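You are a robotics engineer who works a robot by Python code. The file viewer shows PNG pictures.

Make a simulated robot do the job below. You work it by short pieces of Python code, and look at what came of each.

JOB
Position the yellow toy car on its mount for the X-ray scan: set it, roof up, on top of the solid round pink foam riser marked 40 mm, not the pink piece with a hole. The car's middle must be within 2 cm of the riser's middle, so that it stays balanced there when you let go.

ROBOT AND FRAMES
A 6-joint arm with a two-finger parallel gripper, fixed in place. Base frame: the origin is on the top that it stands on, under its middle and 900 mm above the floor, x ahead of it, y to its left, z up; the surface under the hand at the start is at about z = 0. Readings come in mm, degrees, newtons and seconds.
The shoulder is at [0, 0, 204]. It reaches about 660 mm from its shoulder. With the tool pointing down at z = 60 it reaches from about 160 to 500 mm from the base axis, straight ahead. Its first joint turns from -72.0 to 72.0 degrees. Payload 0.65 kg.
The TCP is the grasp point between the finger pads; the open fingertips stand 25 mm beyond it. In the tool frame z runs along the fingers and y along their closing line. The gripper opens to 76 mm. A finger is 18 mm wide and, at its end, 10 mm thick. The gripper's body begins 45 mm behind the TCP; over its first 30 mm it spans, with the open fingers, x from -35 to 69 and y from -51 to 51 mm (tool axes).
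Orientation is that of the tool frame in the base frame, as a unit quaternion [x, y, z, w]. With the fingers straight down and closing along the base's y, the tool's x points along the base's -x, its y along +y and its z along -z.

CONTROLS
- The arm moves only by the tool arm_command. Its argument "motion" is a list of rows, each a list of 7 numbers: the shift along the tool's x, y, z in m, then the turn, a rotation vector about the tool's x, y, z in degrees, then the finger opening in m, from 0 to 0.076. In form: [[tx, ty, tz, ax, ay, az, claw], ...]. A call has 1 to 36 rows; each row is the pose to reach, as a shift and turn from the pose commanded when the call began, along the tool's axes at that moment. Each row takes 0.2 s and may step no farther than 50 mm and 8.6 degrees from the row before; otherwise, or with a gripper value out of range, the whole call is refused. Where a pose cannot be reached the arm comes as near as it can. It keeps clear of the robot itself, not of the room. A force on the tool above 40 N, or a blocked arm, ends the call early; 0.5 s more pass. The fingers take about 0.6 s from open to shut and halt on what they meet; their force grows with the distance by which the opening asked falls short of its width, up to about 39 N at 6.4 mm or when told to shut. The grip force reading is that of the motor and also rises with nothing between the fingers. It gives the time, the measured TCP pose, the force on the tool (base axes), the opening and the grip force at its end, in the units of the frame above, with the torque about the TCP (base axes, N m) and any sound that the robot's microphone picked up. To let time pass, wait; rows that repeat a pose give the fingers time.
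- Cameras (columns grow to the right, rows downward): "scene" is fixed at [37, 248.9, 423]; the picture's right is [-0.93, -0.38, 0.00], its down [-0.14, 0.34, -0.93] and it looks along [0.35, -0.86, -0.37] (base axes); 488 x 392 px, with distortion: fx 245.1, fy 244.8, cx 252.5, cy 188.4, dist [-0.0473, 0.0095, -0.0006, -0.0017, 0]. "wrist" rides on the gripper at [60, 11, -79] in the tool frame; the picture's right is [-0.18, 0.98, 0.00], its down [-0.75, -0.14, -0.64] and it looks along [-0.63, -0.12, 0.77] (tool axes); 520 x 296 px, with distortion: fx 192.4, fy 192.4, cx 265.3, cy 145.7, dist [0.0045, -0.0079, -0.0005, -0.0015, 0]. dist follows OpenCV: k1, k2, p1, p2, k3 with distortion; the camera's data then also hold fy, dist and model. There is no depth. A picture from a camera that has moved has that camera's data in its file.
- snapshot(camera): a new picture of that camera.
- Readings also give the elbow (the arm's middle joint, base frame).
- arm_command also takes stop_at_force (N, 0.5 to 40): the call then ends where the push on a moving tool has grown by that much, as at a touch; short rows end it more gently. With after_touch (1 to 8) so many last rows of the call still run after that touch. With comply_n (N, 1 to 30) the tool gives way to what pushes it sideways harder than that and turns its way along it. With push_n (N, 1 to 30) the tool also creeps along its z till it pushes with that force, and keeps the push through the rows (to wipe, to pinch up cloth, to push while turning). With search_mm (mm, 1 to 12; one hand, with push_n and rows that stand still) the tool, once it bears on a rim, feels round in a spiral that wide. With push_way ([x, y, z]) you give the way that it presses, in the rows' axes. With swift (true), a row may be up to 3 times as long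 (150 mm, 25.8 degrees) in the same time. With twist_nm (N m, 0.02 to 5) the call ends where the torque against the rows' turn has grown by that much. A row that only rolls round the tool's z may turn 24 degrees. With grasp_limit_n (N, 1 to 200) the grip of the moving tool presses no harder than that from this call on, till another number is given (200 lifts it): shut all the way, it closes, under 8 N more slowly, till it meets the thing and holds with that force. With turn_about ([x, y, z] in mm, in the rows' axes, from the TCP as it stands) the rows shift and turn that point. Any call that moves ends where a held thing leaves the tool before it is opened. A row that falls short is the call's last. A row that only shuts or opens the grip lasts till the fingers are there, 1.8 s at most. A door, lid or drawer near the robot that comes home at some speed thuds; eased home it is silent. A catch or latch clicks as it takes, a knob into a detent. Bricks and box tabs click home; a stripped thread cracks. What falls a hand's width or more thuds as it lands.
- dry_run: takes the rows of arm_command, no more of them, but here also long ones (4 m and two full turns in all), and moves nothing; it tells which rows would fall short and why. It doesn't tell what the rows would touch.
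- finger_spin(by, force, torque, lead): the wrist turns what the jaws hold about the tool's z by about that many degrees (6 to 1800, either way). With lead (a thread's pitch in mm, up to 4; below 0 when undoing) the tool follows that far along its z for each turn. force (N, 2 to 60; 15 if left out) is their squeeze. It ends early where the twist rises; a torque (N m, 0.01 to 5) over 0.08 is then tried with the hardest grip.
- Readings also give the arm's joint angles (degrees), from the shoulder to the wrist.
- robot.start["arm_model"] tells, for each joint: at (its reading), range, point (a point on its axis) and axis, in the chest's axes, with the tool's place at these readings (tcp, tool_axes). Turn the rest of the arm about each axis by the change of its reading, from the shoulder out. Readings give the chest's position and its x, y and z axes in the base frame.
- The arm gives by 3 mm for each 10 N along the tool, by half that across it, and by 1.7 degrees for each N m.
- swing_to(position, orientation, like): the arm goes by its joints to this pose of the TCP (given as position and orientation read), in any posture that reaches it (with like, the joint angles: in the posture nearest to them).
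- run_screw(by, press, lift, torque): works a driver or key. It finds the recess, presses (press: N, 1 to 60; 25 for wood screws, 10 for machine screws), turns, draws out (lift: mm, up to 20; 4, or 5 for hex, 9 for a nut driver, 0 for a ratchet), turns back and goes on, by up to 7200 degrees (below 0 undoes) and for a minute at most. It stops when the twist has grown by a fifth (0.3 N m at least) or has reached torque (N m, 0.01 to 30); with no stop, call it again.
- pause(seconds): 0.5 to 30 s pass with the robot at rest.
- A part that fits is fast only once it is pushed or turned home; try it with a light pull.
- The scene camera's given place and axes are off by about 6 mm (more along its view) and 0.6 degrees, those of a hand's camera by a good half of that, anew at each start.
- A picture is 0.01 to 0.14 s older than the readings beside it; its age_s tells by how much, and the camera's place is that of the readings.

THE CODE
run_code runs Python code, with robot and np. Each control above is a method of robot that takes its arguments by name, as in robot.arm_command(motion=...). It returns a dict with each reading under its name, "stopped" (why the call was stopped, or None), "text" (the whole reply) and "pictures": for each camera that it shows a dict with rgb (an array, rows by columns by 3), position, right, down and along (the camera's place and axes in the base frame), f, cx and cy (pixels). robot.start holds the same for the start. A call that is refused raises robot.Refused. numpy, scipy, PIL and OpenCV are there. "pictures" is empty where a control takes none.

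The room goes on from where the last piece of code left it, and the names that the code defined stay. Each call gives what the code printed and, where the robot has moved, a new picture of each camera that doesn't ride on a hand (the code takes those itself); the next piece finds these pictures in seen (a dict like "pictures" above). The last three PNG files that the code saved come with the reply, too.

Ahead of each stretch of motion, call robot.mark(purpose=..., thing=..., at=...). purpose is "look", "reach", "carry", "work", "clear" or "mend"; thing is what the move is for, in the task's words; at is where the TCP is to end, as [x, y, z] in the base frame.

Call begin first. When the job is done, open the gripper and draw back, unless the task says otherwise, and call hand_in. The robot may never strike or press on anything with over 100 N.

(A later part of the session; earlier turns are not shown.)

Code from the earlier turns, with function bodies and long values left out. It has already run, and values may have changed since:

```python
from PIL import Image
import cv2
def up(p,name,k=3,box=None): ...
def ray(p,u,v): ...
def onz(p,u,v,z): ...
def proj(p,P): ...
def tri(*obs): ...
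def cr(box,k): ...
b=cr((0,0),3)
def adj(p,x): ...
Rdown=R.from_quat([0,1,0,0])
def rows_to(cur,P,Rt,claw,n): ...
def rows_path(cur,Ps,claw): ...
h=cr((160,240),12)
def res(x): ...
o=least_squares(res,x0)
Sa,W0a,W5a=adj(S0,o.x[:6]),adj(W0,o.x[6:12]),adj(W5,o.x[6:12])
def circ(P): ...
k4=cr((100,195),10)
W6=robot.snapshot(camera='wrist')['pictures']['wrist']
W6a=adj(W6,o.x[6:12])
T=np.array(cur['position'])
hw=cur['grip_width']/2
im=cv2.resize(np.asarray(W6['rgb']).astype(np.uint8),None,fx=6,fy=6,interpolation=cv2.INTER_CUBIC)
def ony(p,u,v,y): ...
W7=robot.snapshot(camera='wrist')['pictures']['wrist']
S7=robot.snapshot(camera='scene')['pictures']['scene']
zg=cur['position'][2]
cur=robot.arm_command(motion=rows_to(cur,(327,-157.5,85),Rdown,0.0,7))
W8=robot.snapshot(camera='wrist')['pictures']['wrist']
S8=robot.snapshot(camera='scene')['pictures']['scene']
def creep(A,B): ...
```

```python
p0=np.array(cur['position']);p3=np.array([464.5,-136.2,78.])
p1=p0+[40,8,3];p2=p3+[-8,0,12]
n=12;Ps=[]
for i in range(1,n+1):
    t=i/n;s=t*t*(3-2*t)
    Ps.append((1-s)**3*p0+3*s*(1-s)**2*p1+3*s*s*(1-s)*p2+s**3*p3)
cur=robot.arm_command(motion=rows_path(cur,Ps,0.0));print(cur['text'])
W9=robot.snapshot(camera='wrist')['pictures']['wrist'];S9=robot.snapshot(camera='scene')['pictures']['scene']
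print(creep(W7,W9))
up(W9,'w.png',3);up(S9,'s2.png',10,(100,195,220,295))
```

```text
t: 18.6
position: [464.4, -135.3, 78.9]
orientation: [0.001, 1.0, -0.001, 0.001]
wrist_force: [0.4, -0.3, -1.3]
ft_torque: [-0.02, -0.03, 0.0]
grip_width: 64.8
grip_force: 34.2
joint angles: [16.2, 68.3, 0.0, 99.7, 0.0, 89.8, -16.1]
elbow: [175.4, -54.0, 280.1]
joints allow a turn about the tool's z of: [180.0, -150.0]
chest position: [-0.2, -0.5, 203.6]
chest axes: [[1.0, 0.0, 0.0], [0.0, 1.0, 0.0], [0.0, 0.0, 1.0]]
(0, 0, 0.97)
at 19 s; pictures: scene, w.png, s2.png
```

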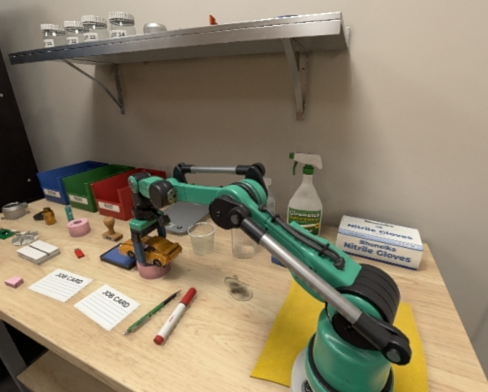

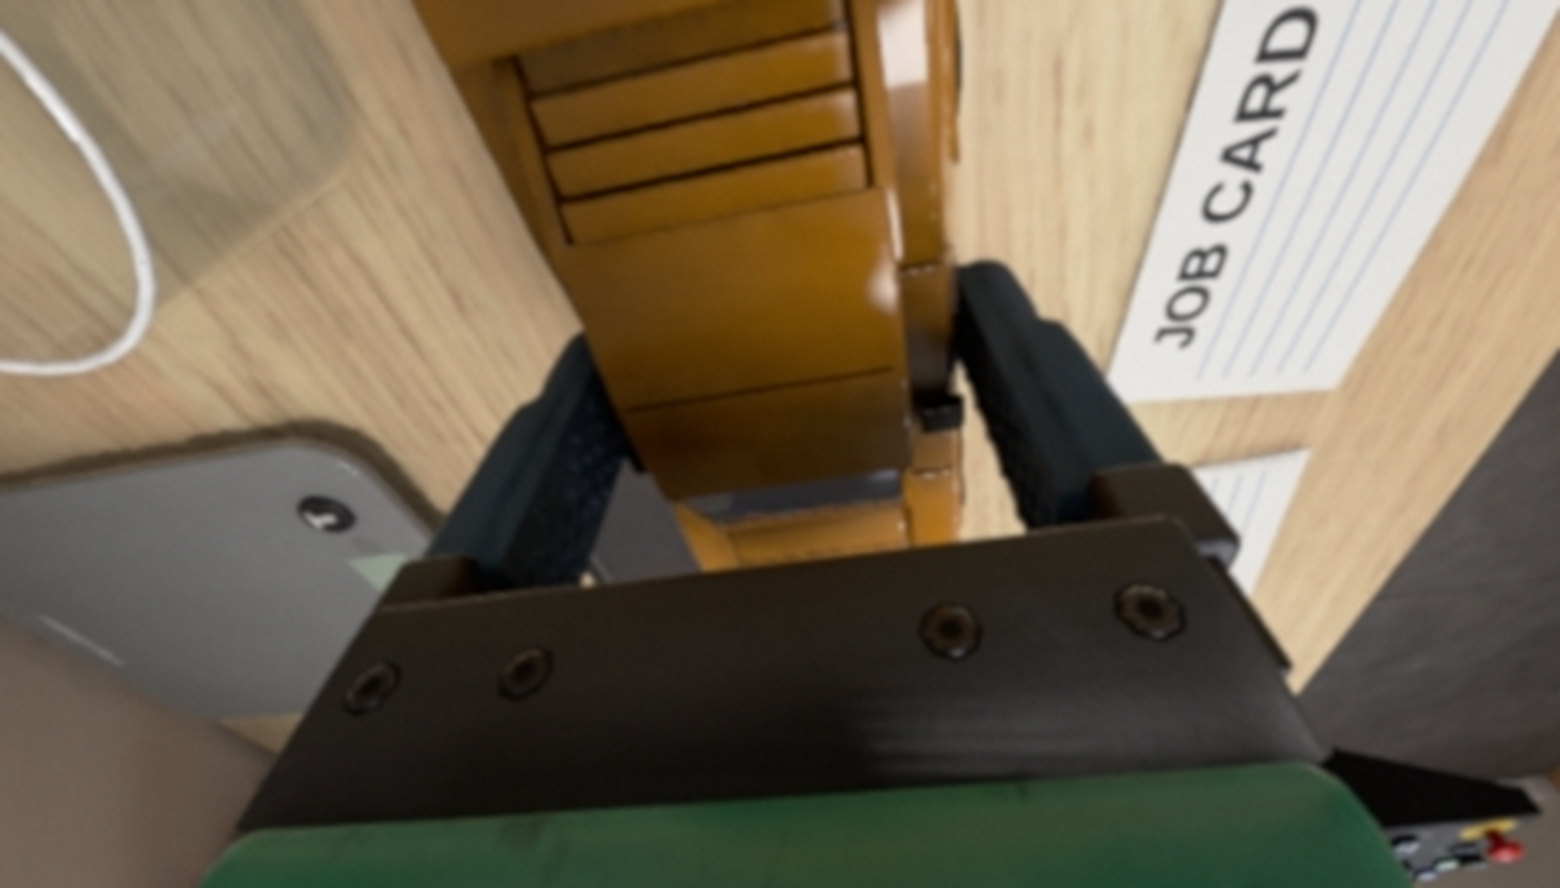

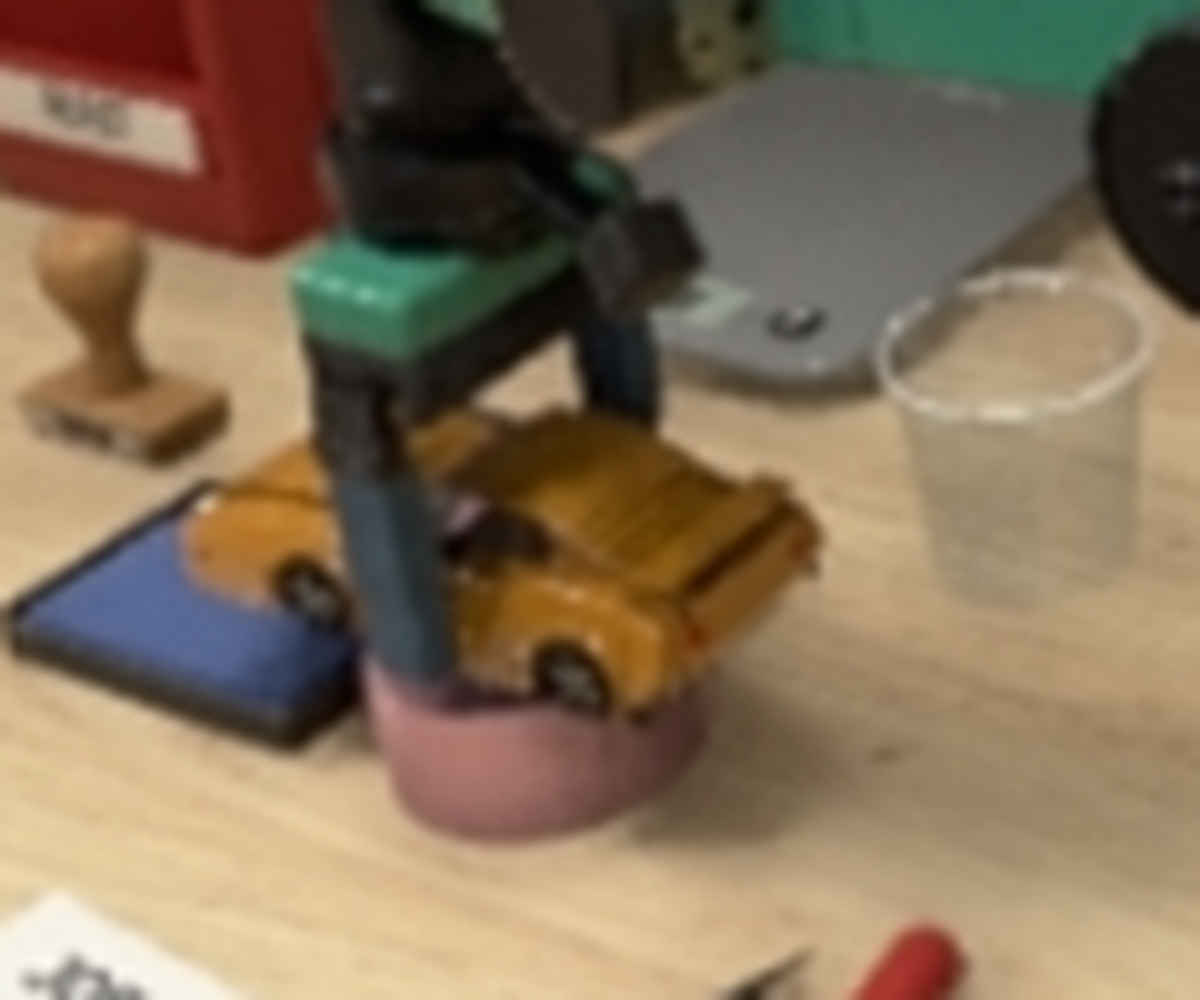

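```python
zw=cur['position'][2]-zg
fw,rw=onz(Sa,*k4(327,629),zw),onz(Sa,*k4(588,715),zw);print(fw,rw,(fw+rw)/2+[0,-31,0])
mid=(fw+rw)/2+[0,-31,0]
if np.linalg.norm(mid[:2]-[464,-136.8])<9:
    p0=np.array(cur['position'])
    cur=robot.arm_command(motion=rows_path(cur,[p0+[0,-.6,-dz] for dz in (2.5,5,6.5,8,9.2,10.4,11.6,12.8,14,15,16)],0.0),stop_at_force=3);print(cur['text'])
    W10=robot.snapshot(camera='wrist')['pictures']['wrist'];S10=robot.snapshot(camera='scene')['pictures']['scene']
    print(creep(W7,W10))
    up(W10,'w.png',3);up(S10,'s2.png',10,(100,195,220,295))
```

```text
[ 498.98363921 -105.25176645   48.        ] [ 416.166991   -105.09764735   48.        ] [ 457.5753151 -136.1747069   48.       ]
t: 20.4
position: [464.5, -136.6, 69.6]
orientation: [0.001, 1.0, -0.001, 0.002]
wrist_force: [-1.3, -0.5, -0.8]
ft_torque: [-0.02, -0.05, -0.02]
grip_width: 64.8
grip_force: 34.5
joint angles: [16.3, 69.7, 0.0, 100.8, 0.0, 89.7, -16.2]
elbow: [181.7, -51.9, 273.8]
joints allow a turn about the tool's z of: [180.0, -150.0]
chest position: [-0.2, -0.5, 203.6]
chest axes: [[1.0, 0.0, 0.0], [0.0, 1.0, 0.0], [0.0, 0.0, 1.0]]
stopped in row 6: the force on the tool changed by as much as was asked; the commanded pose now lies on the row's line, as far along as the tool got
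(0, 0, 0.97)
at 20 s; pictures: scene, w.png, s2.png
```

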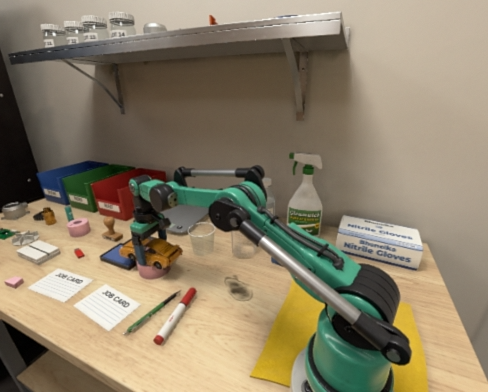

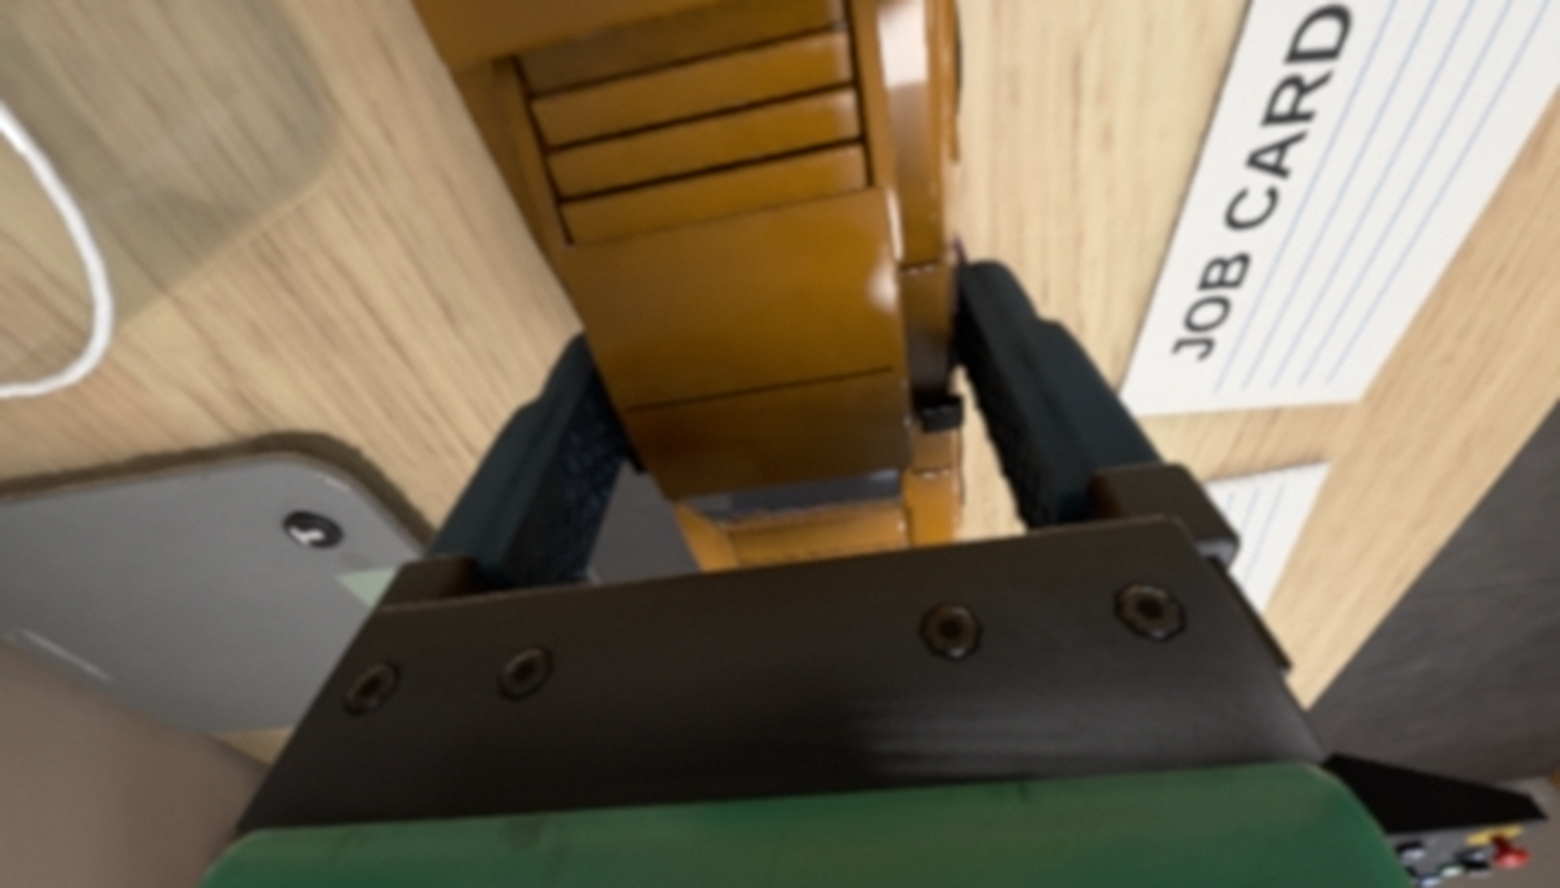

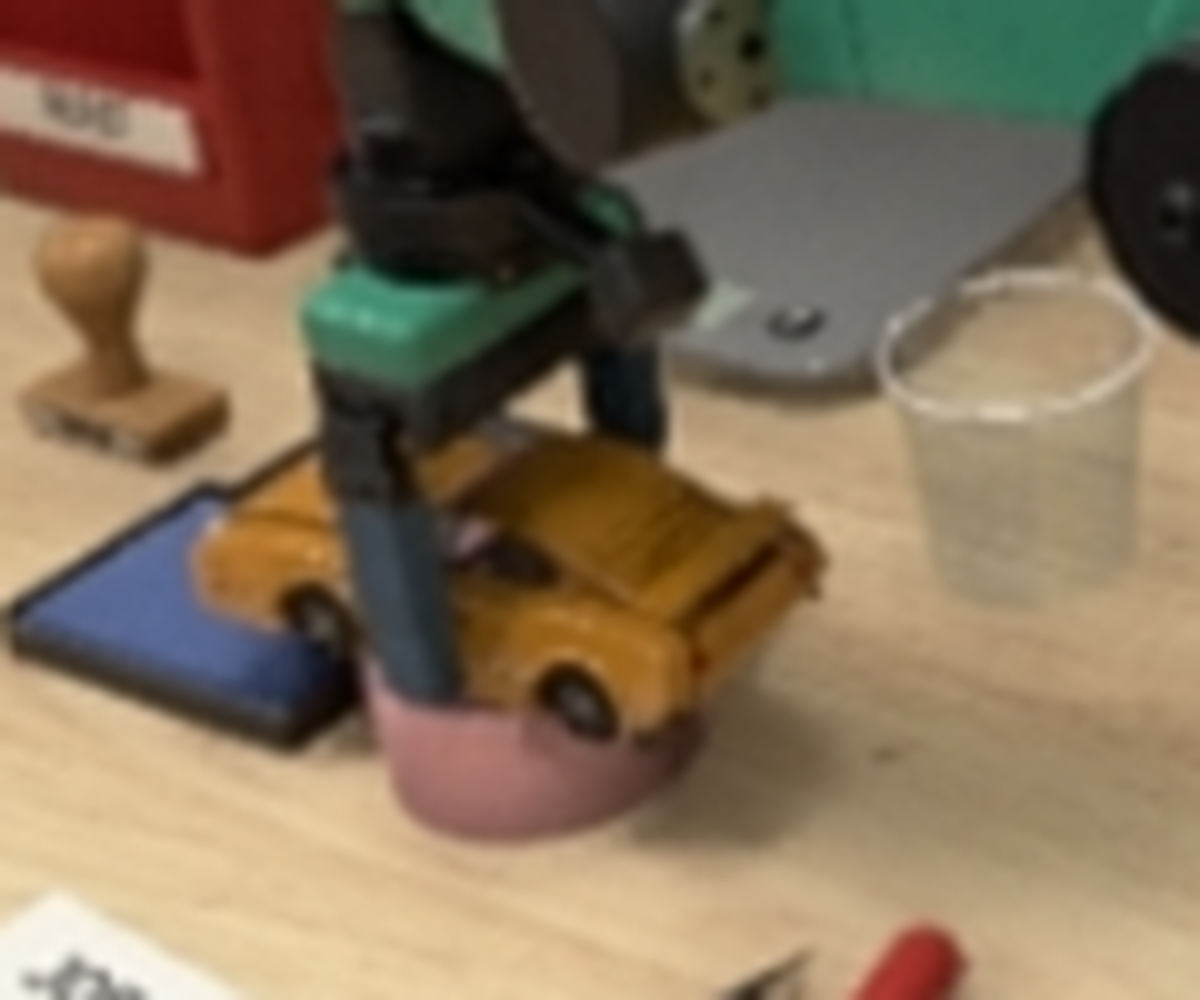

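```python
robot.mark(purpose='clear',thing='yellow toy car',at=[400,-125,185])
cur=robot.arm_command(motion=[[0,0,0,0,0,0,0.076]]);print(cur['text'])
W11=robot.snapshot(camera='wrist')['pictures']['wrist'];cc=creep(W7,W11);print(cc);up(W11,'w2.png',3)
if abs(cc[0])<=4 and abs(cc[1])<=5 and cc[2]>.8 and cur['grip_width']>74:
    p0=np.array(cur['position']);p3=np.array([400,-125,185.])
    p1=p0+[0,0,70];p2=p0+[-10,0,100]
    n=10;Ps=[]
    for i in range(1,n+1):
        t=i/n;s=t*t*(3-2*t)
        Ps.append((1-s)**3*p0+3*s*(1-s)**2*p1+3*s*s*(1-s)*p2+s**3*p3)
    m=rows_path(cur,Ps,0.076);dr=robot.dry_run(motion=m)['text'];print(dr)
    if 'every row' in dr:
        cur=robot.arm_command(motion=m);print(cur['text'])
W12=robot.snapshot(camera='wrist')['pictures']['wrist'];S12=robot.snapshot(camera='scene')['pictures']['scene']
up(W12,'w.png',3);up(S12,'s2.png',10,(100,195,220,295))
```

```text
t: 21.1
position: [464.5, -136.6, 69.6]
orientation: [0.001, 1.0, -0.001, 0.002]
wrist_force: [-0.5, -0.7, 0.1]
mean force: [0.16, 0.25, -0.32]
ft_torque: [-0.04, -0.02, 0.02]
grip_width: 75.9
grip_force: 0.1
joint angles: [16.3, 69.6, 0.0, 100.8, 0.0, 89.7, -16.2]
elbow: [181.7, -51.9, 273.8]
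joints allow a turn about the tool's z of: [180.0, -150.0]
chest position: [-0.2, -0.5, 203.6]
chest axes: [[1.0, 0.0, 0.0], [0.0, 1.0, 0.0], [0.0, 0.0, 1.0]]
(0, -3, 0.79)
at 22 s; pictures: scene, w2.png, w.png, s2.png
```

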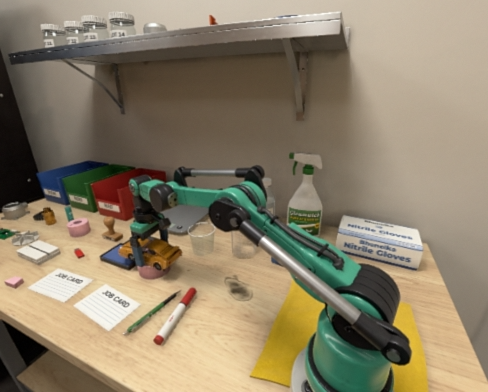

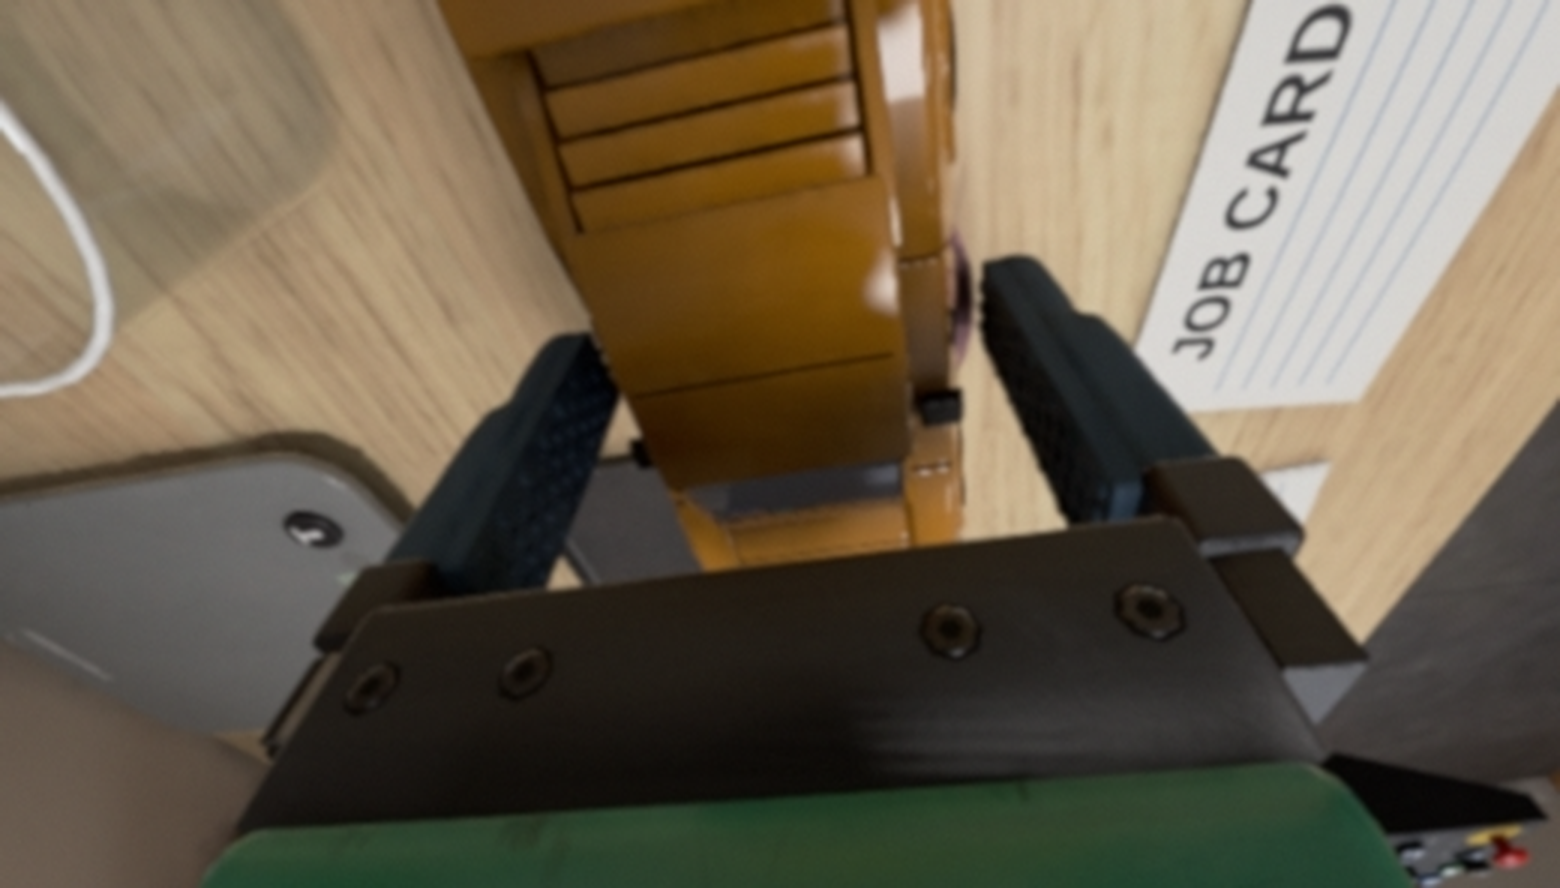

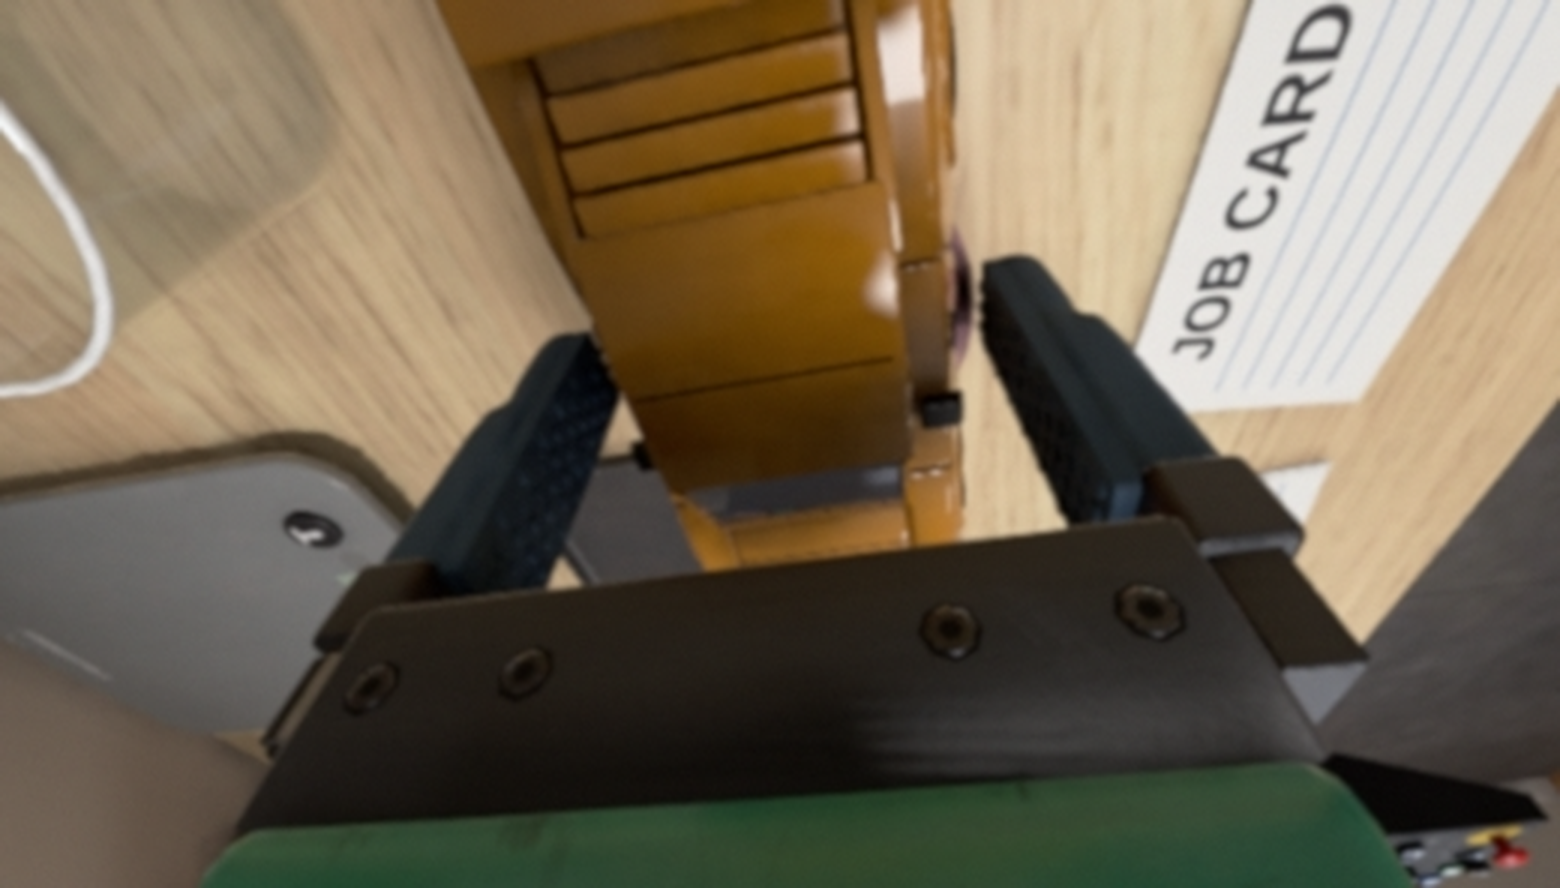

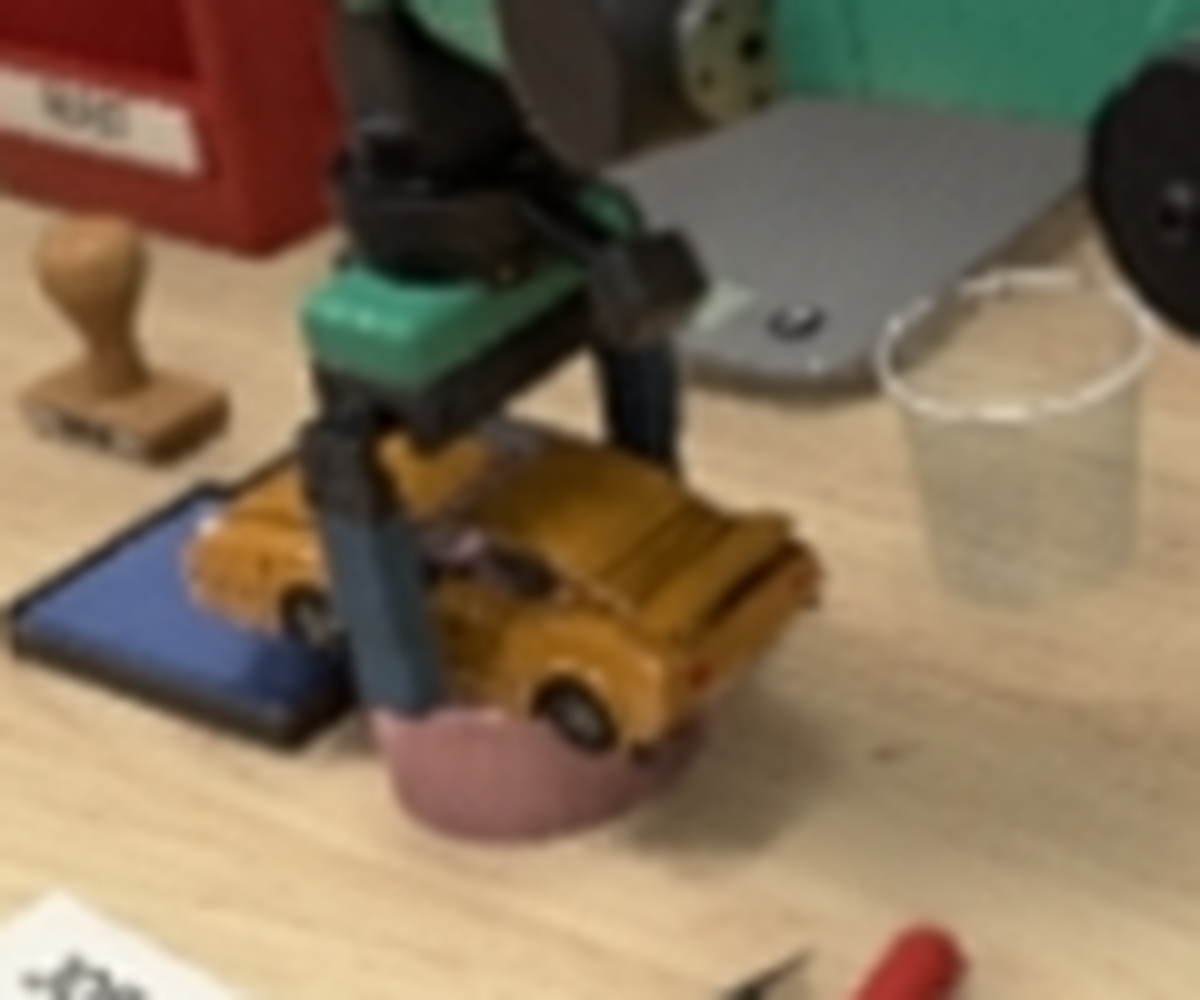

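```python
W13=robot.snapshot(camera='wrist')['pictures']['wrist'];cc=creep(W12,W13);print(cc);up(W13,'w2.png',3)
if abs(cc[0])<=2 and abs(cc[1])<=3 and cc[2]>.85:
    p0=np.array(cur['position']);p3=np.array([400,-125,185.])
    p1=p0+[0,0,70];p2=p0+[-10,0,100]
    n=10;Ps=[]
    for i in range(1,n+1):
        t=i/n;s=t*t*(3-2*t)
        Ps.append((1-s)**3*p0+3*s*(1-s)**2*p1+3*s*s*(1-s)*p2+s**3*p3)
    m=rows_path(cur,Ps,0.076);dr=robot.dry_run(motion=m)['text'];print(dr)
    if 'every row' in dr:
        cur=robot.arm_command(motion=m);print(cur['text'])
W14=robot.snapshot(camera='wrist')['pictures']['wrist'];S14=robot.snapshot(camera='scene')['pictures']['scene']
up(W14,'w.png',3);up(S14,'s2.png',10,(100,195,220,295))
```

```text
(-1, 2, 0.77)
at 22 s; pictures: w2.png, w.png, s2.png
```

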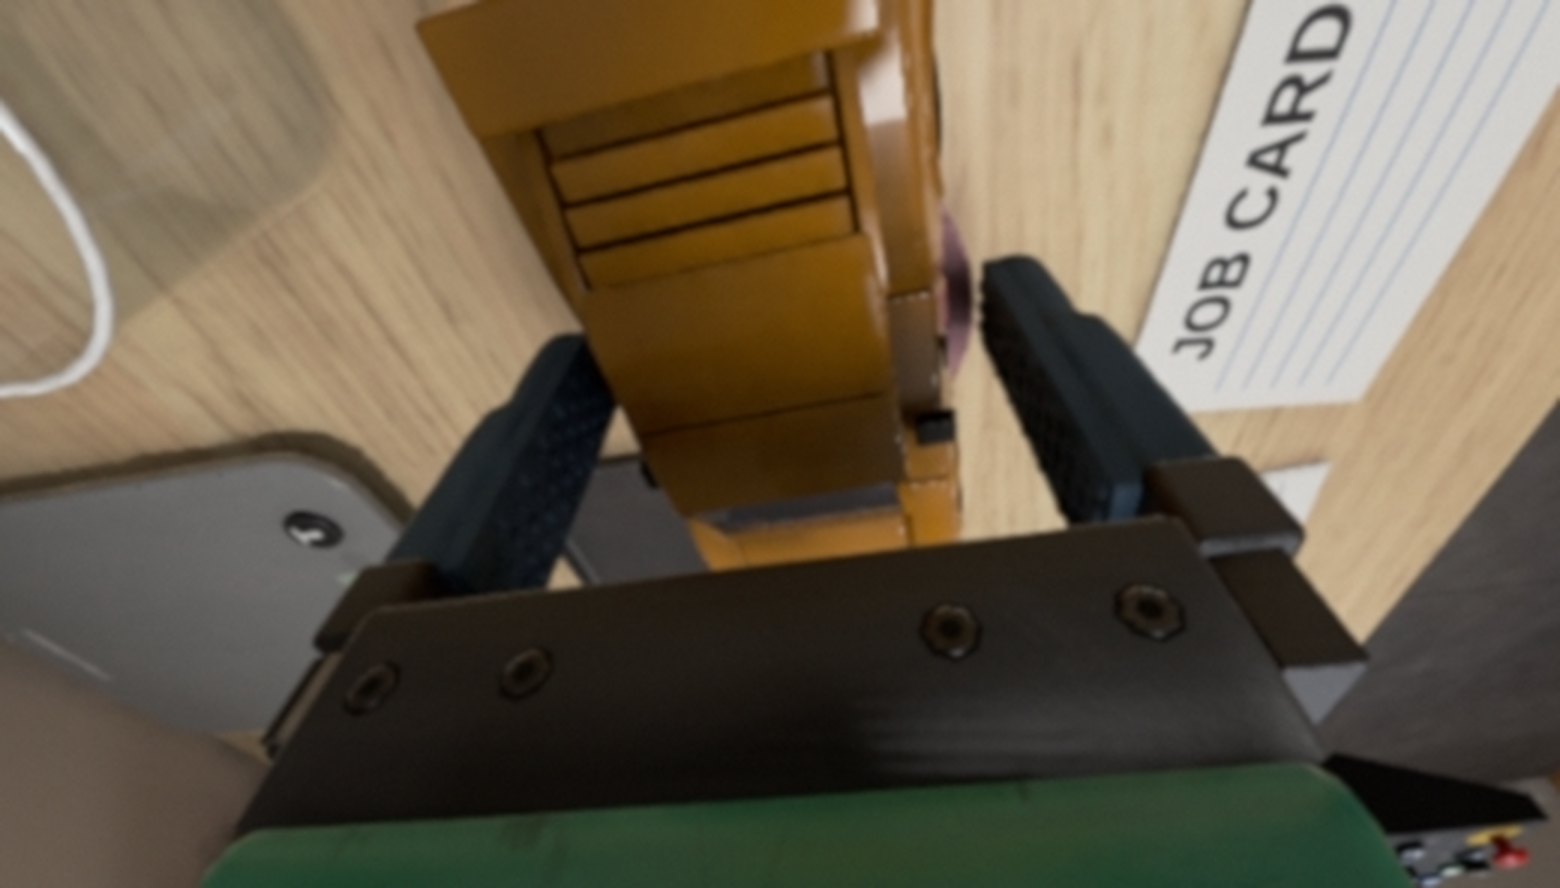

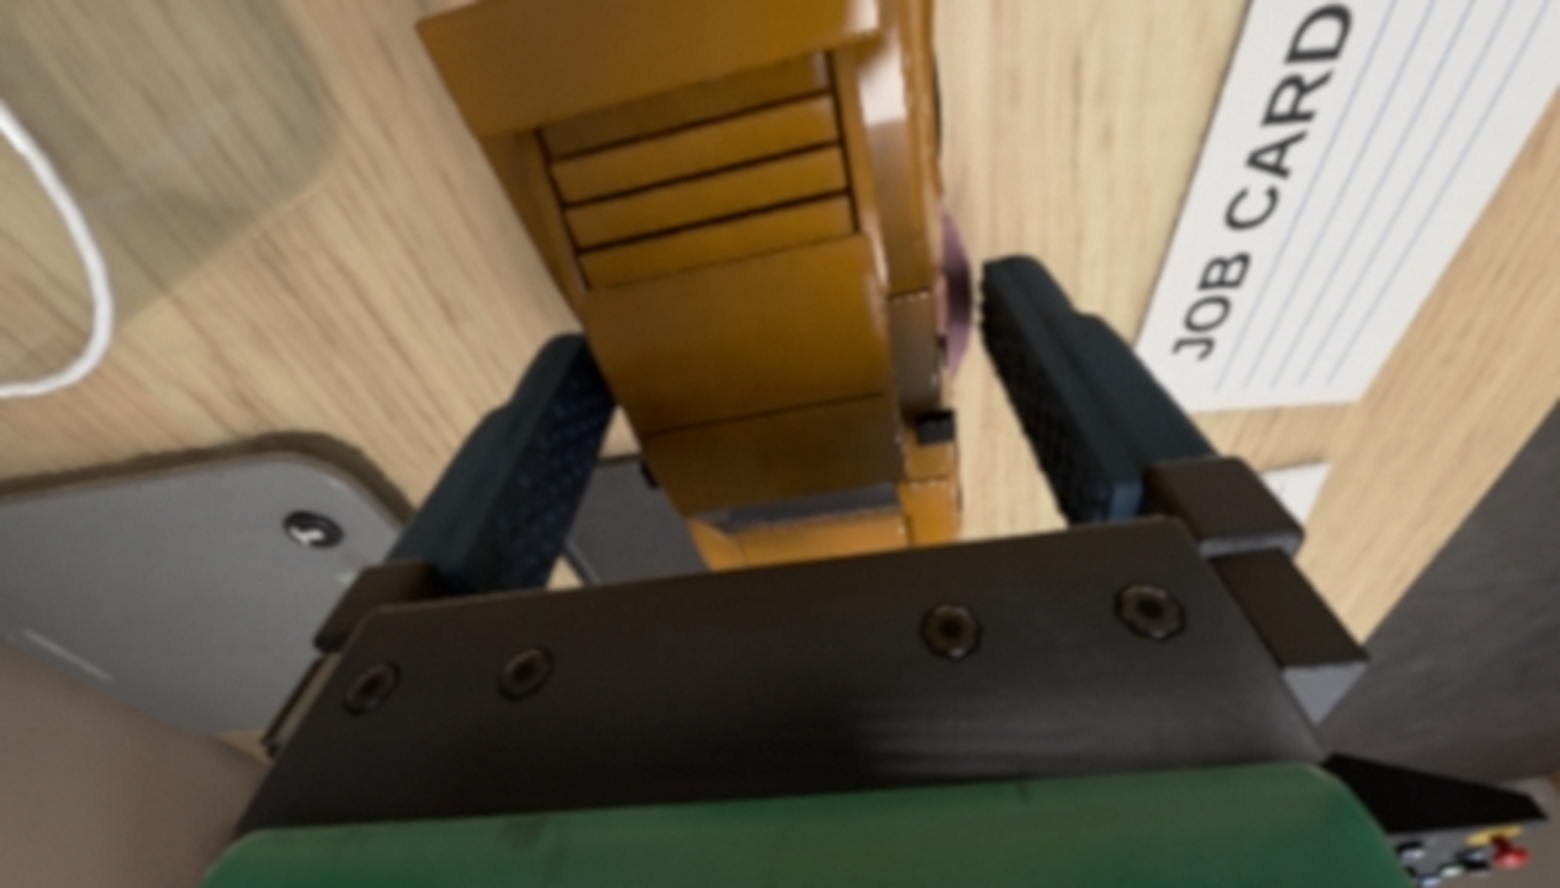

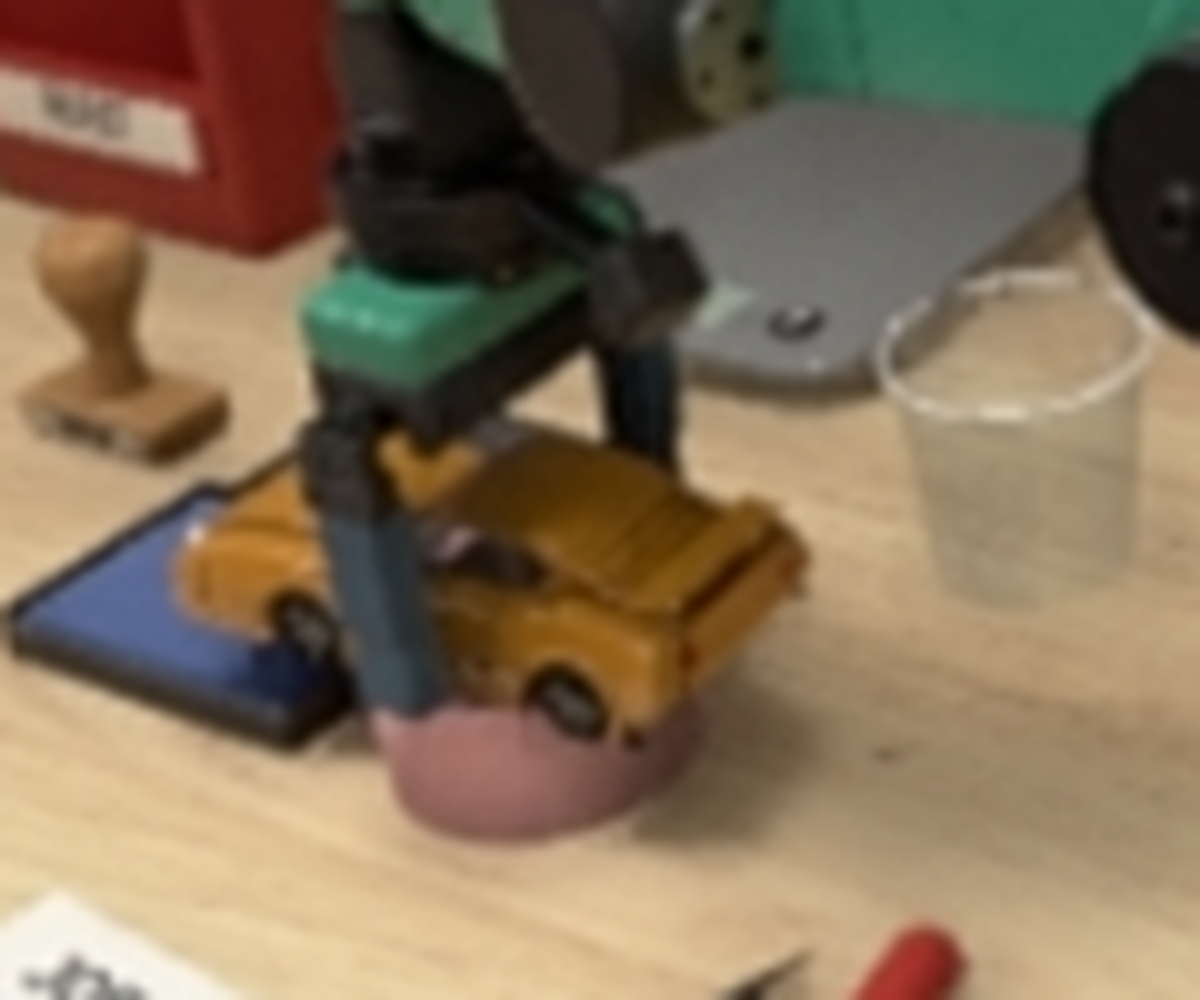

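```python
W15=robot.snapshot(camera='wrist')['pictures']['wrist'];cc=creep(W13,W15);print(cc)
if abs(cc[0])<=1 and abs(cc[1])<=1 and cc[2]>.9:
    p0=np.array(cur['position']);p3=np.array([400,-125,185.])
    p1=p0+[0,-1,70];p2=p0+[-10,-1,100]
    n=10;Ps=[]
    for i in range(1,n+1):
        t=i/n;s=t*t*(3-2*t)
        Ps.append((1-s)**3*p0+3*s*(1-s)**2*p1+3*s*s*(1-s)*p2+s**3*p3)
    m=rows_path(cur,Ps,0.076);dr=robot.dry_run(motion=m)['text'];print(dr)
    if 'every row' in dr:
        cur=robot.arm_command(motion=m);print(cur['text'])
W16=robot.snapshot(camera='wrist')['pictures']['wrist'];S16=robot.snapshot(camera='scene')['pictures']['scene']
up(W16,'w.png',3);up(S16,'s2.png',10,(100,195,220,295))
```

```text
(0, 0, 1.0)
every row is in reach
t: 24.4
position: [402.1, -126.0, 186.0]
orientation: [0.001, 1.0, -0.001, 0.002]
wrist_force: [-0.1, 0.7, 0.2]
ft_torque: [0.01, 0.03, 0.0]
grip_width: 75.9
grip_force: 0.0
joint angles: [17.4, 36.6, 0.0, 93.5, 0.0, 89.7, -17.3]
elbow: [114.2, -37.4, 367.1]
joints allow a turn about the tool's z of: [190.0, -150.0]
chest position: [-0.2, -0.5, 203.6]
chest axes: [[1.0, 0.0, 0.0], [0.0, 1.0, 0.0], [0.0, 0.0, 1.0]]
at 24 s; pictures: scene, w.png, s2.png
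```

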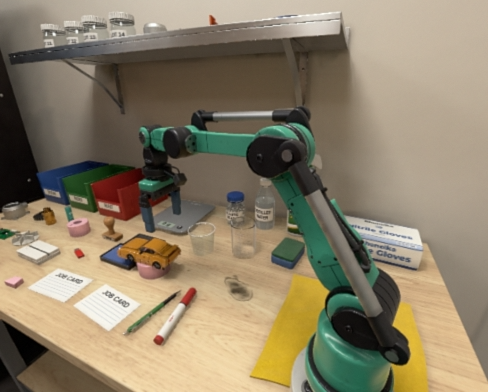

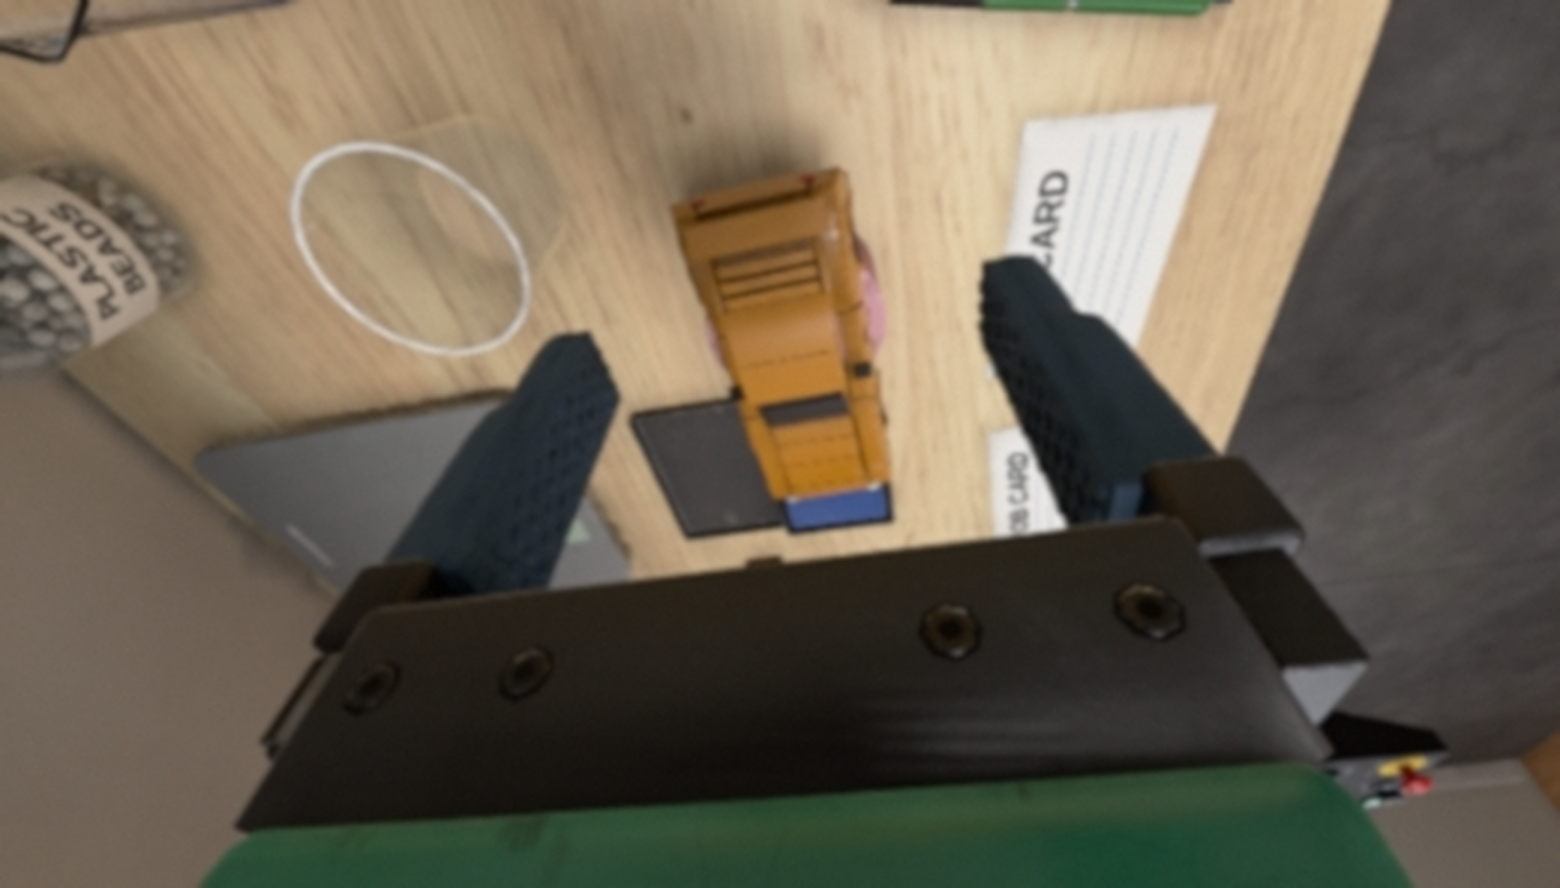

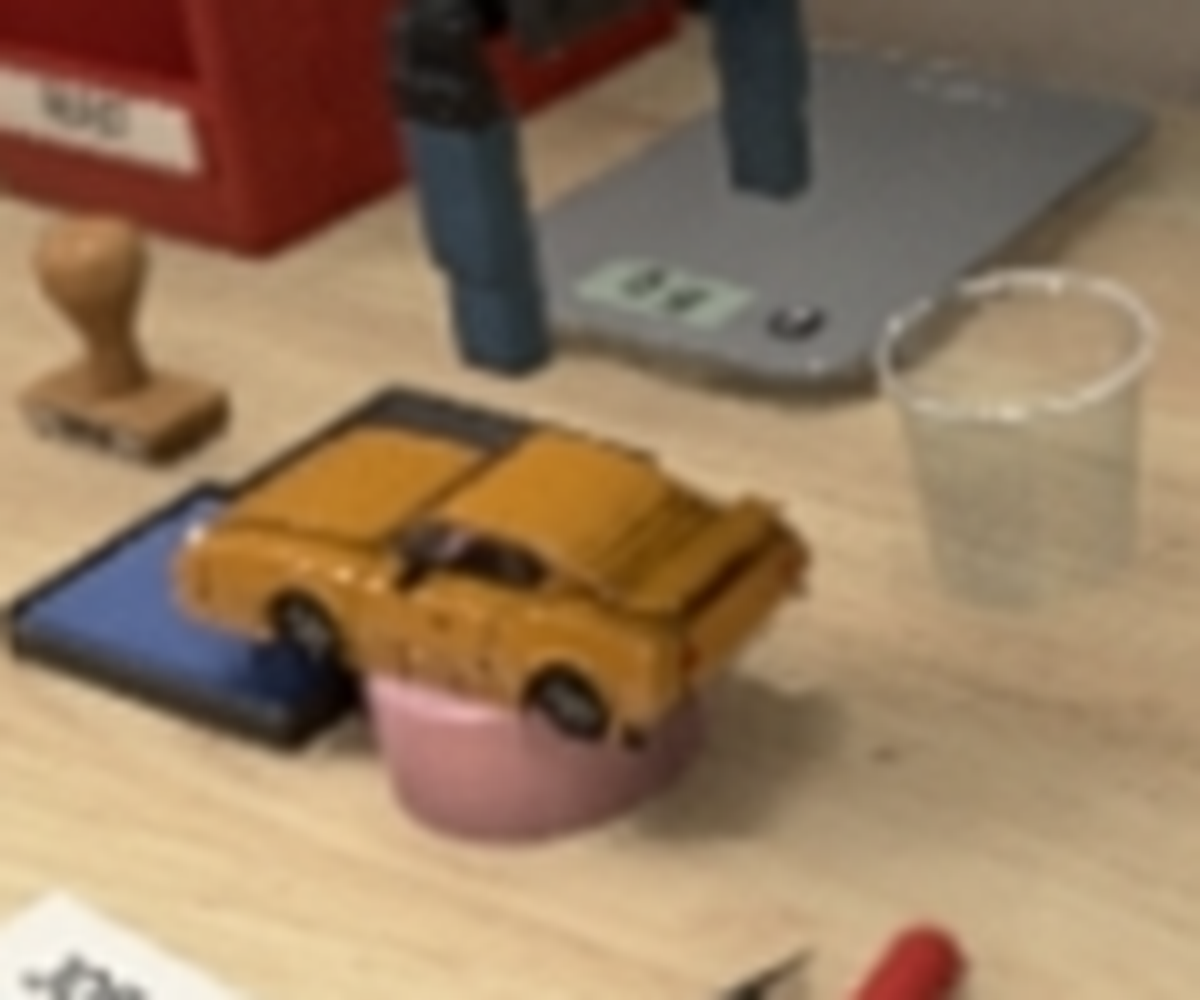

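```python
Wa=adj(W16,o.x[6:12])
C=np.array([onz(Wa,*b(*uv),z) for uv,z in [((671,207),54),((845,167),54),((775,500),58),((891,479),58)]]);print(C.round(1),C.mean(0))
print('riser edges',onz(Wa,*b(886,312),40),onz(Wa,*b(710,335),40))
print('offset',np.linalg.norm(C.mean(0)[:2]-[465,-138]))
W17=robot.snapshot(camera='wrist')['pictures']['wrist'];print(creep(W16,W17))
up(robot.snapshot(camera='scene')['pictures']['scene'],'s.png',3)
```

```text
[[ 402.7 -172.7   54. ]
 [ 400.9 -110.    54. ]
 [ 553.1 -167.2   58. ]
 [ 549.1 -107.1   58. ]] [ 476.47242158 -139.25307741   56.        ]
riser edges [ 466.17494796 -100.15725449   40.        ] [ 462.9858644  -177.69794578   40.        ]
offset 11.540652486160123
(0, 0, 1.0)
at 24 s; pictures: s.png
```

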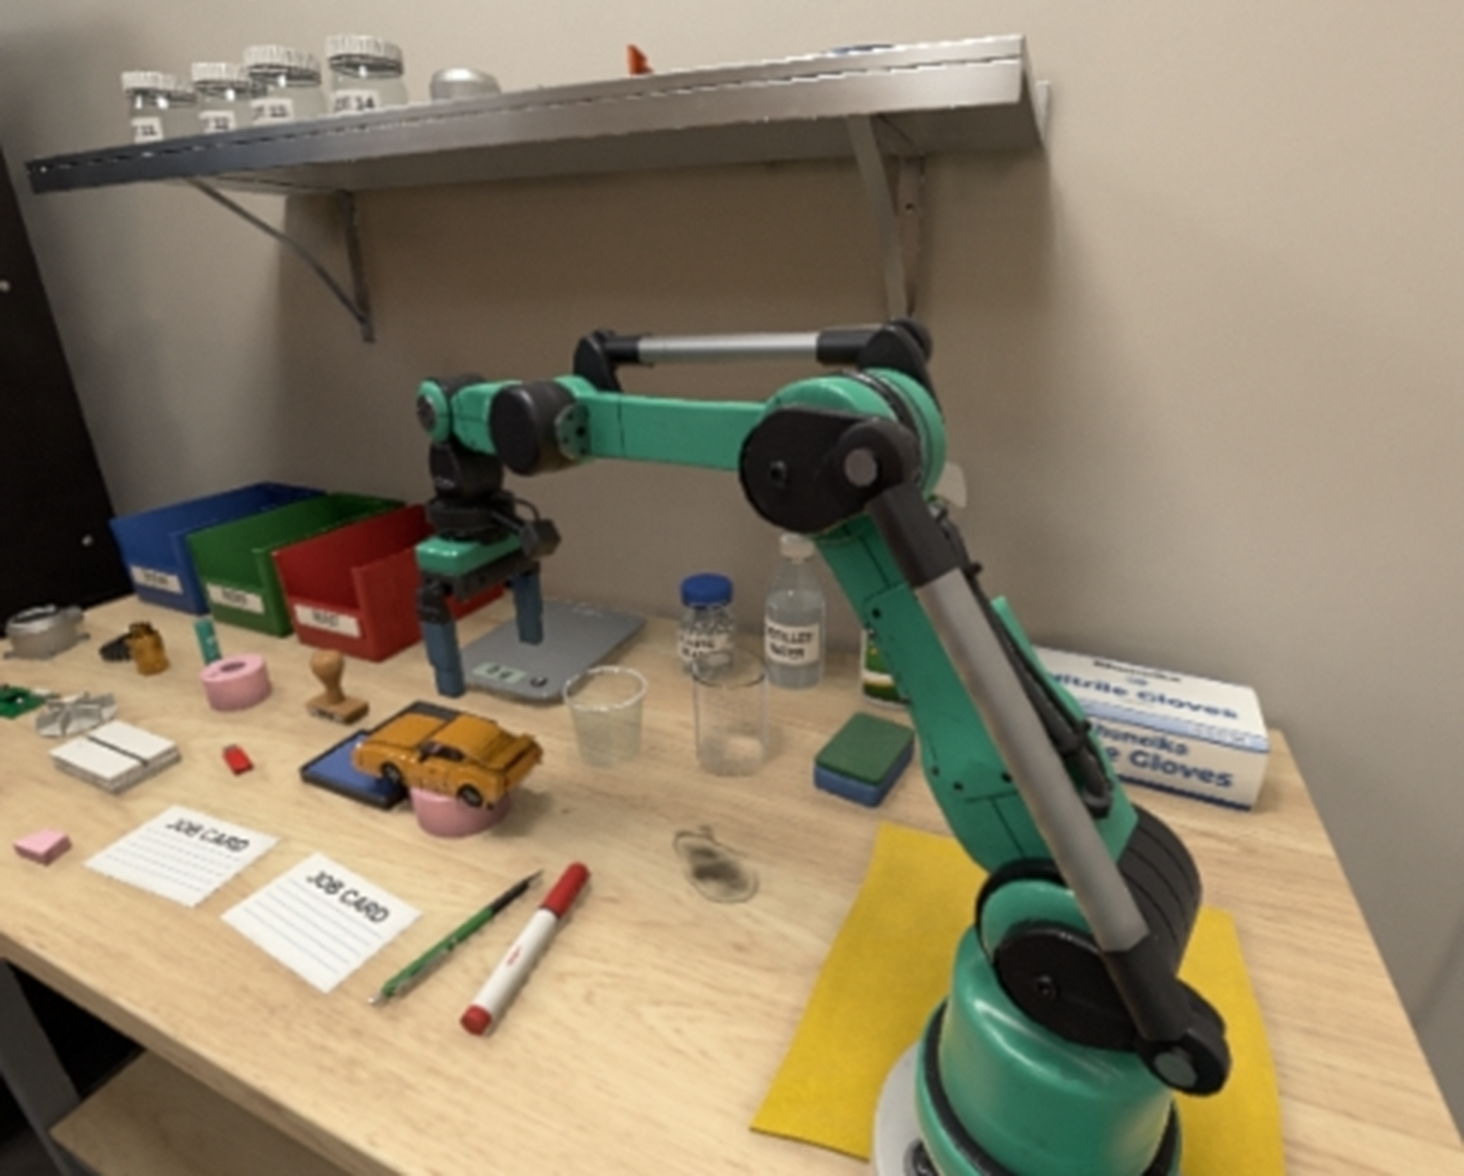

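Request:
hand_in()

```text
Handed in.
```

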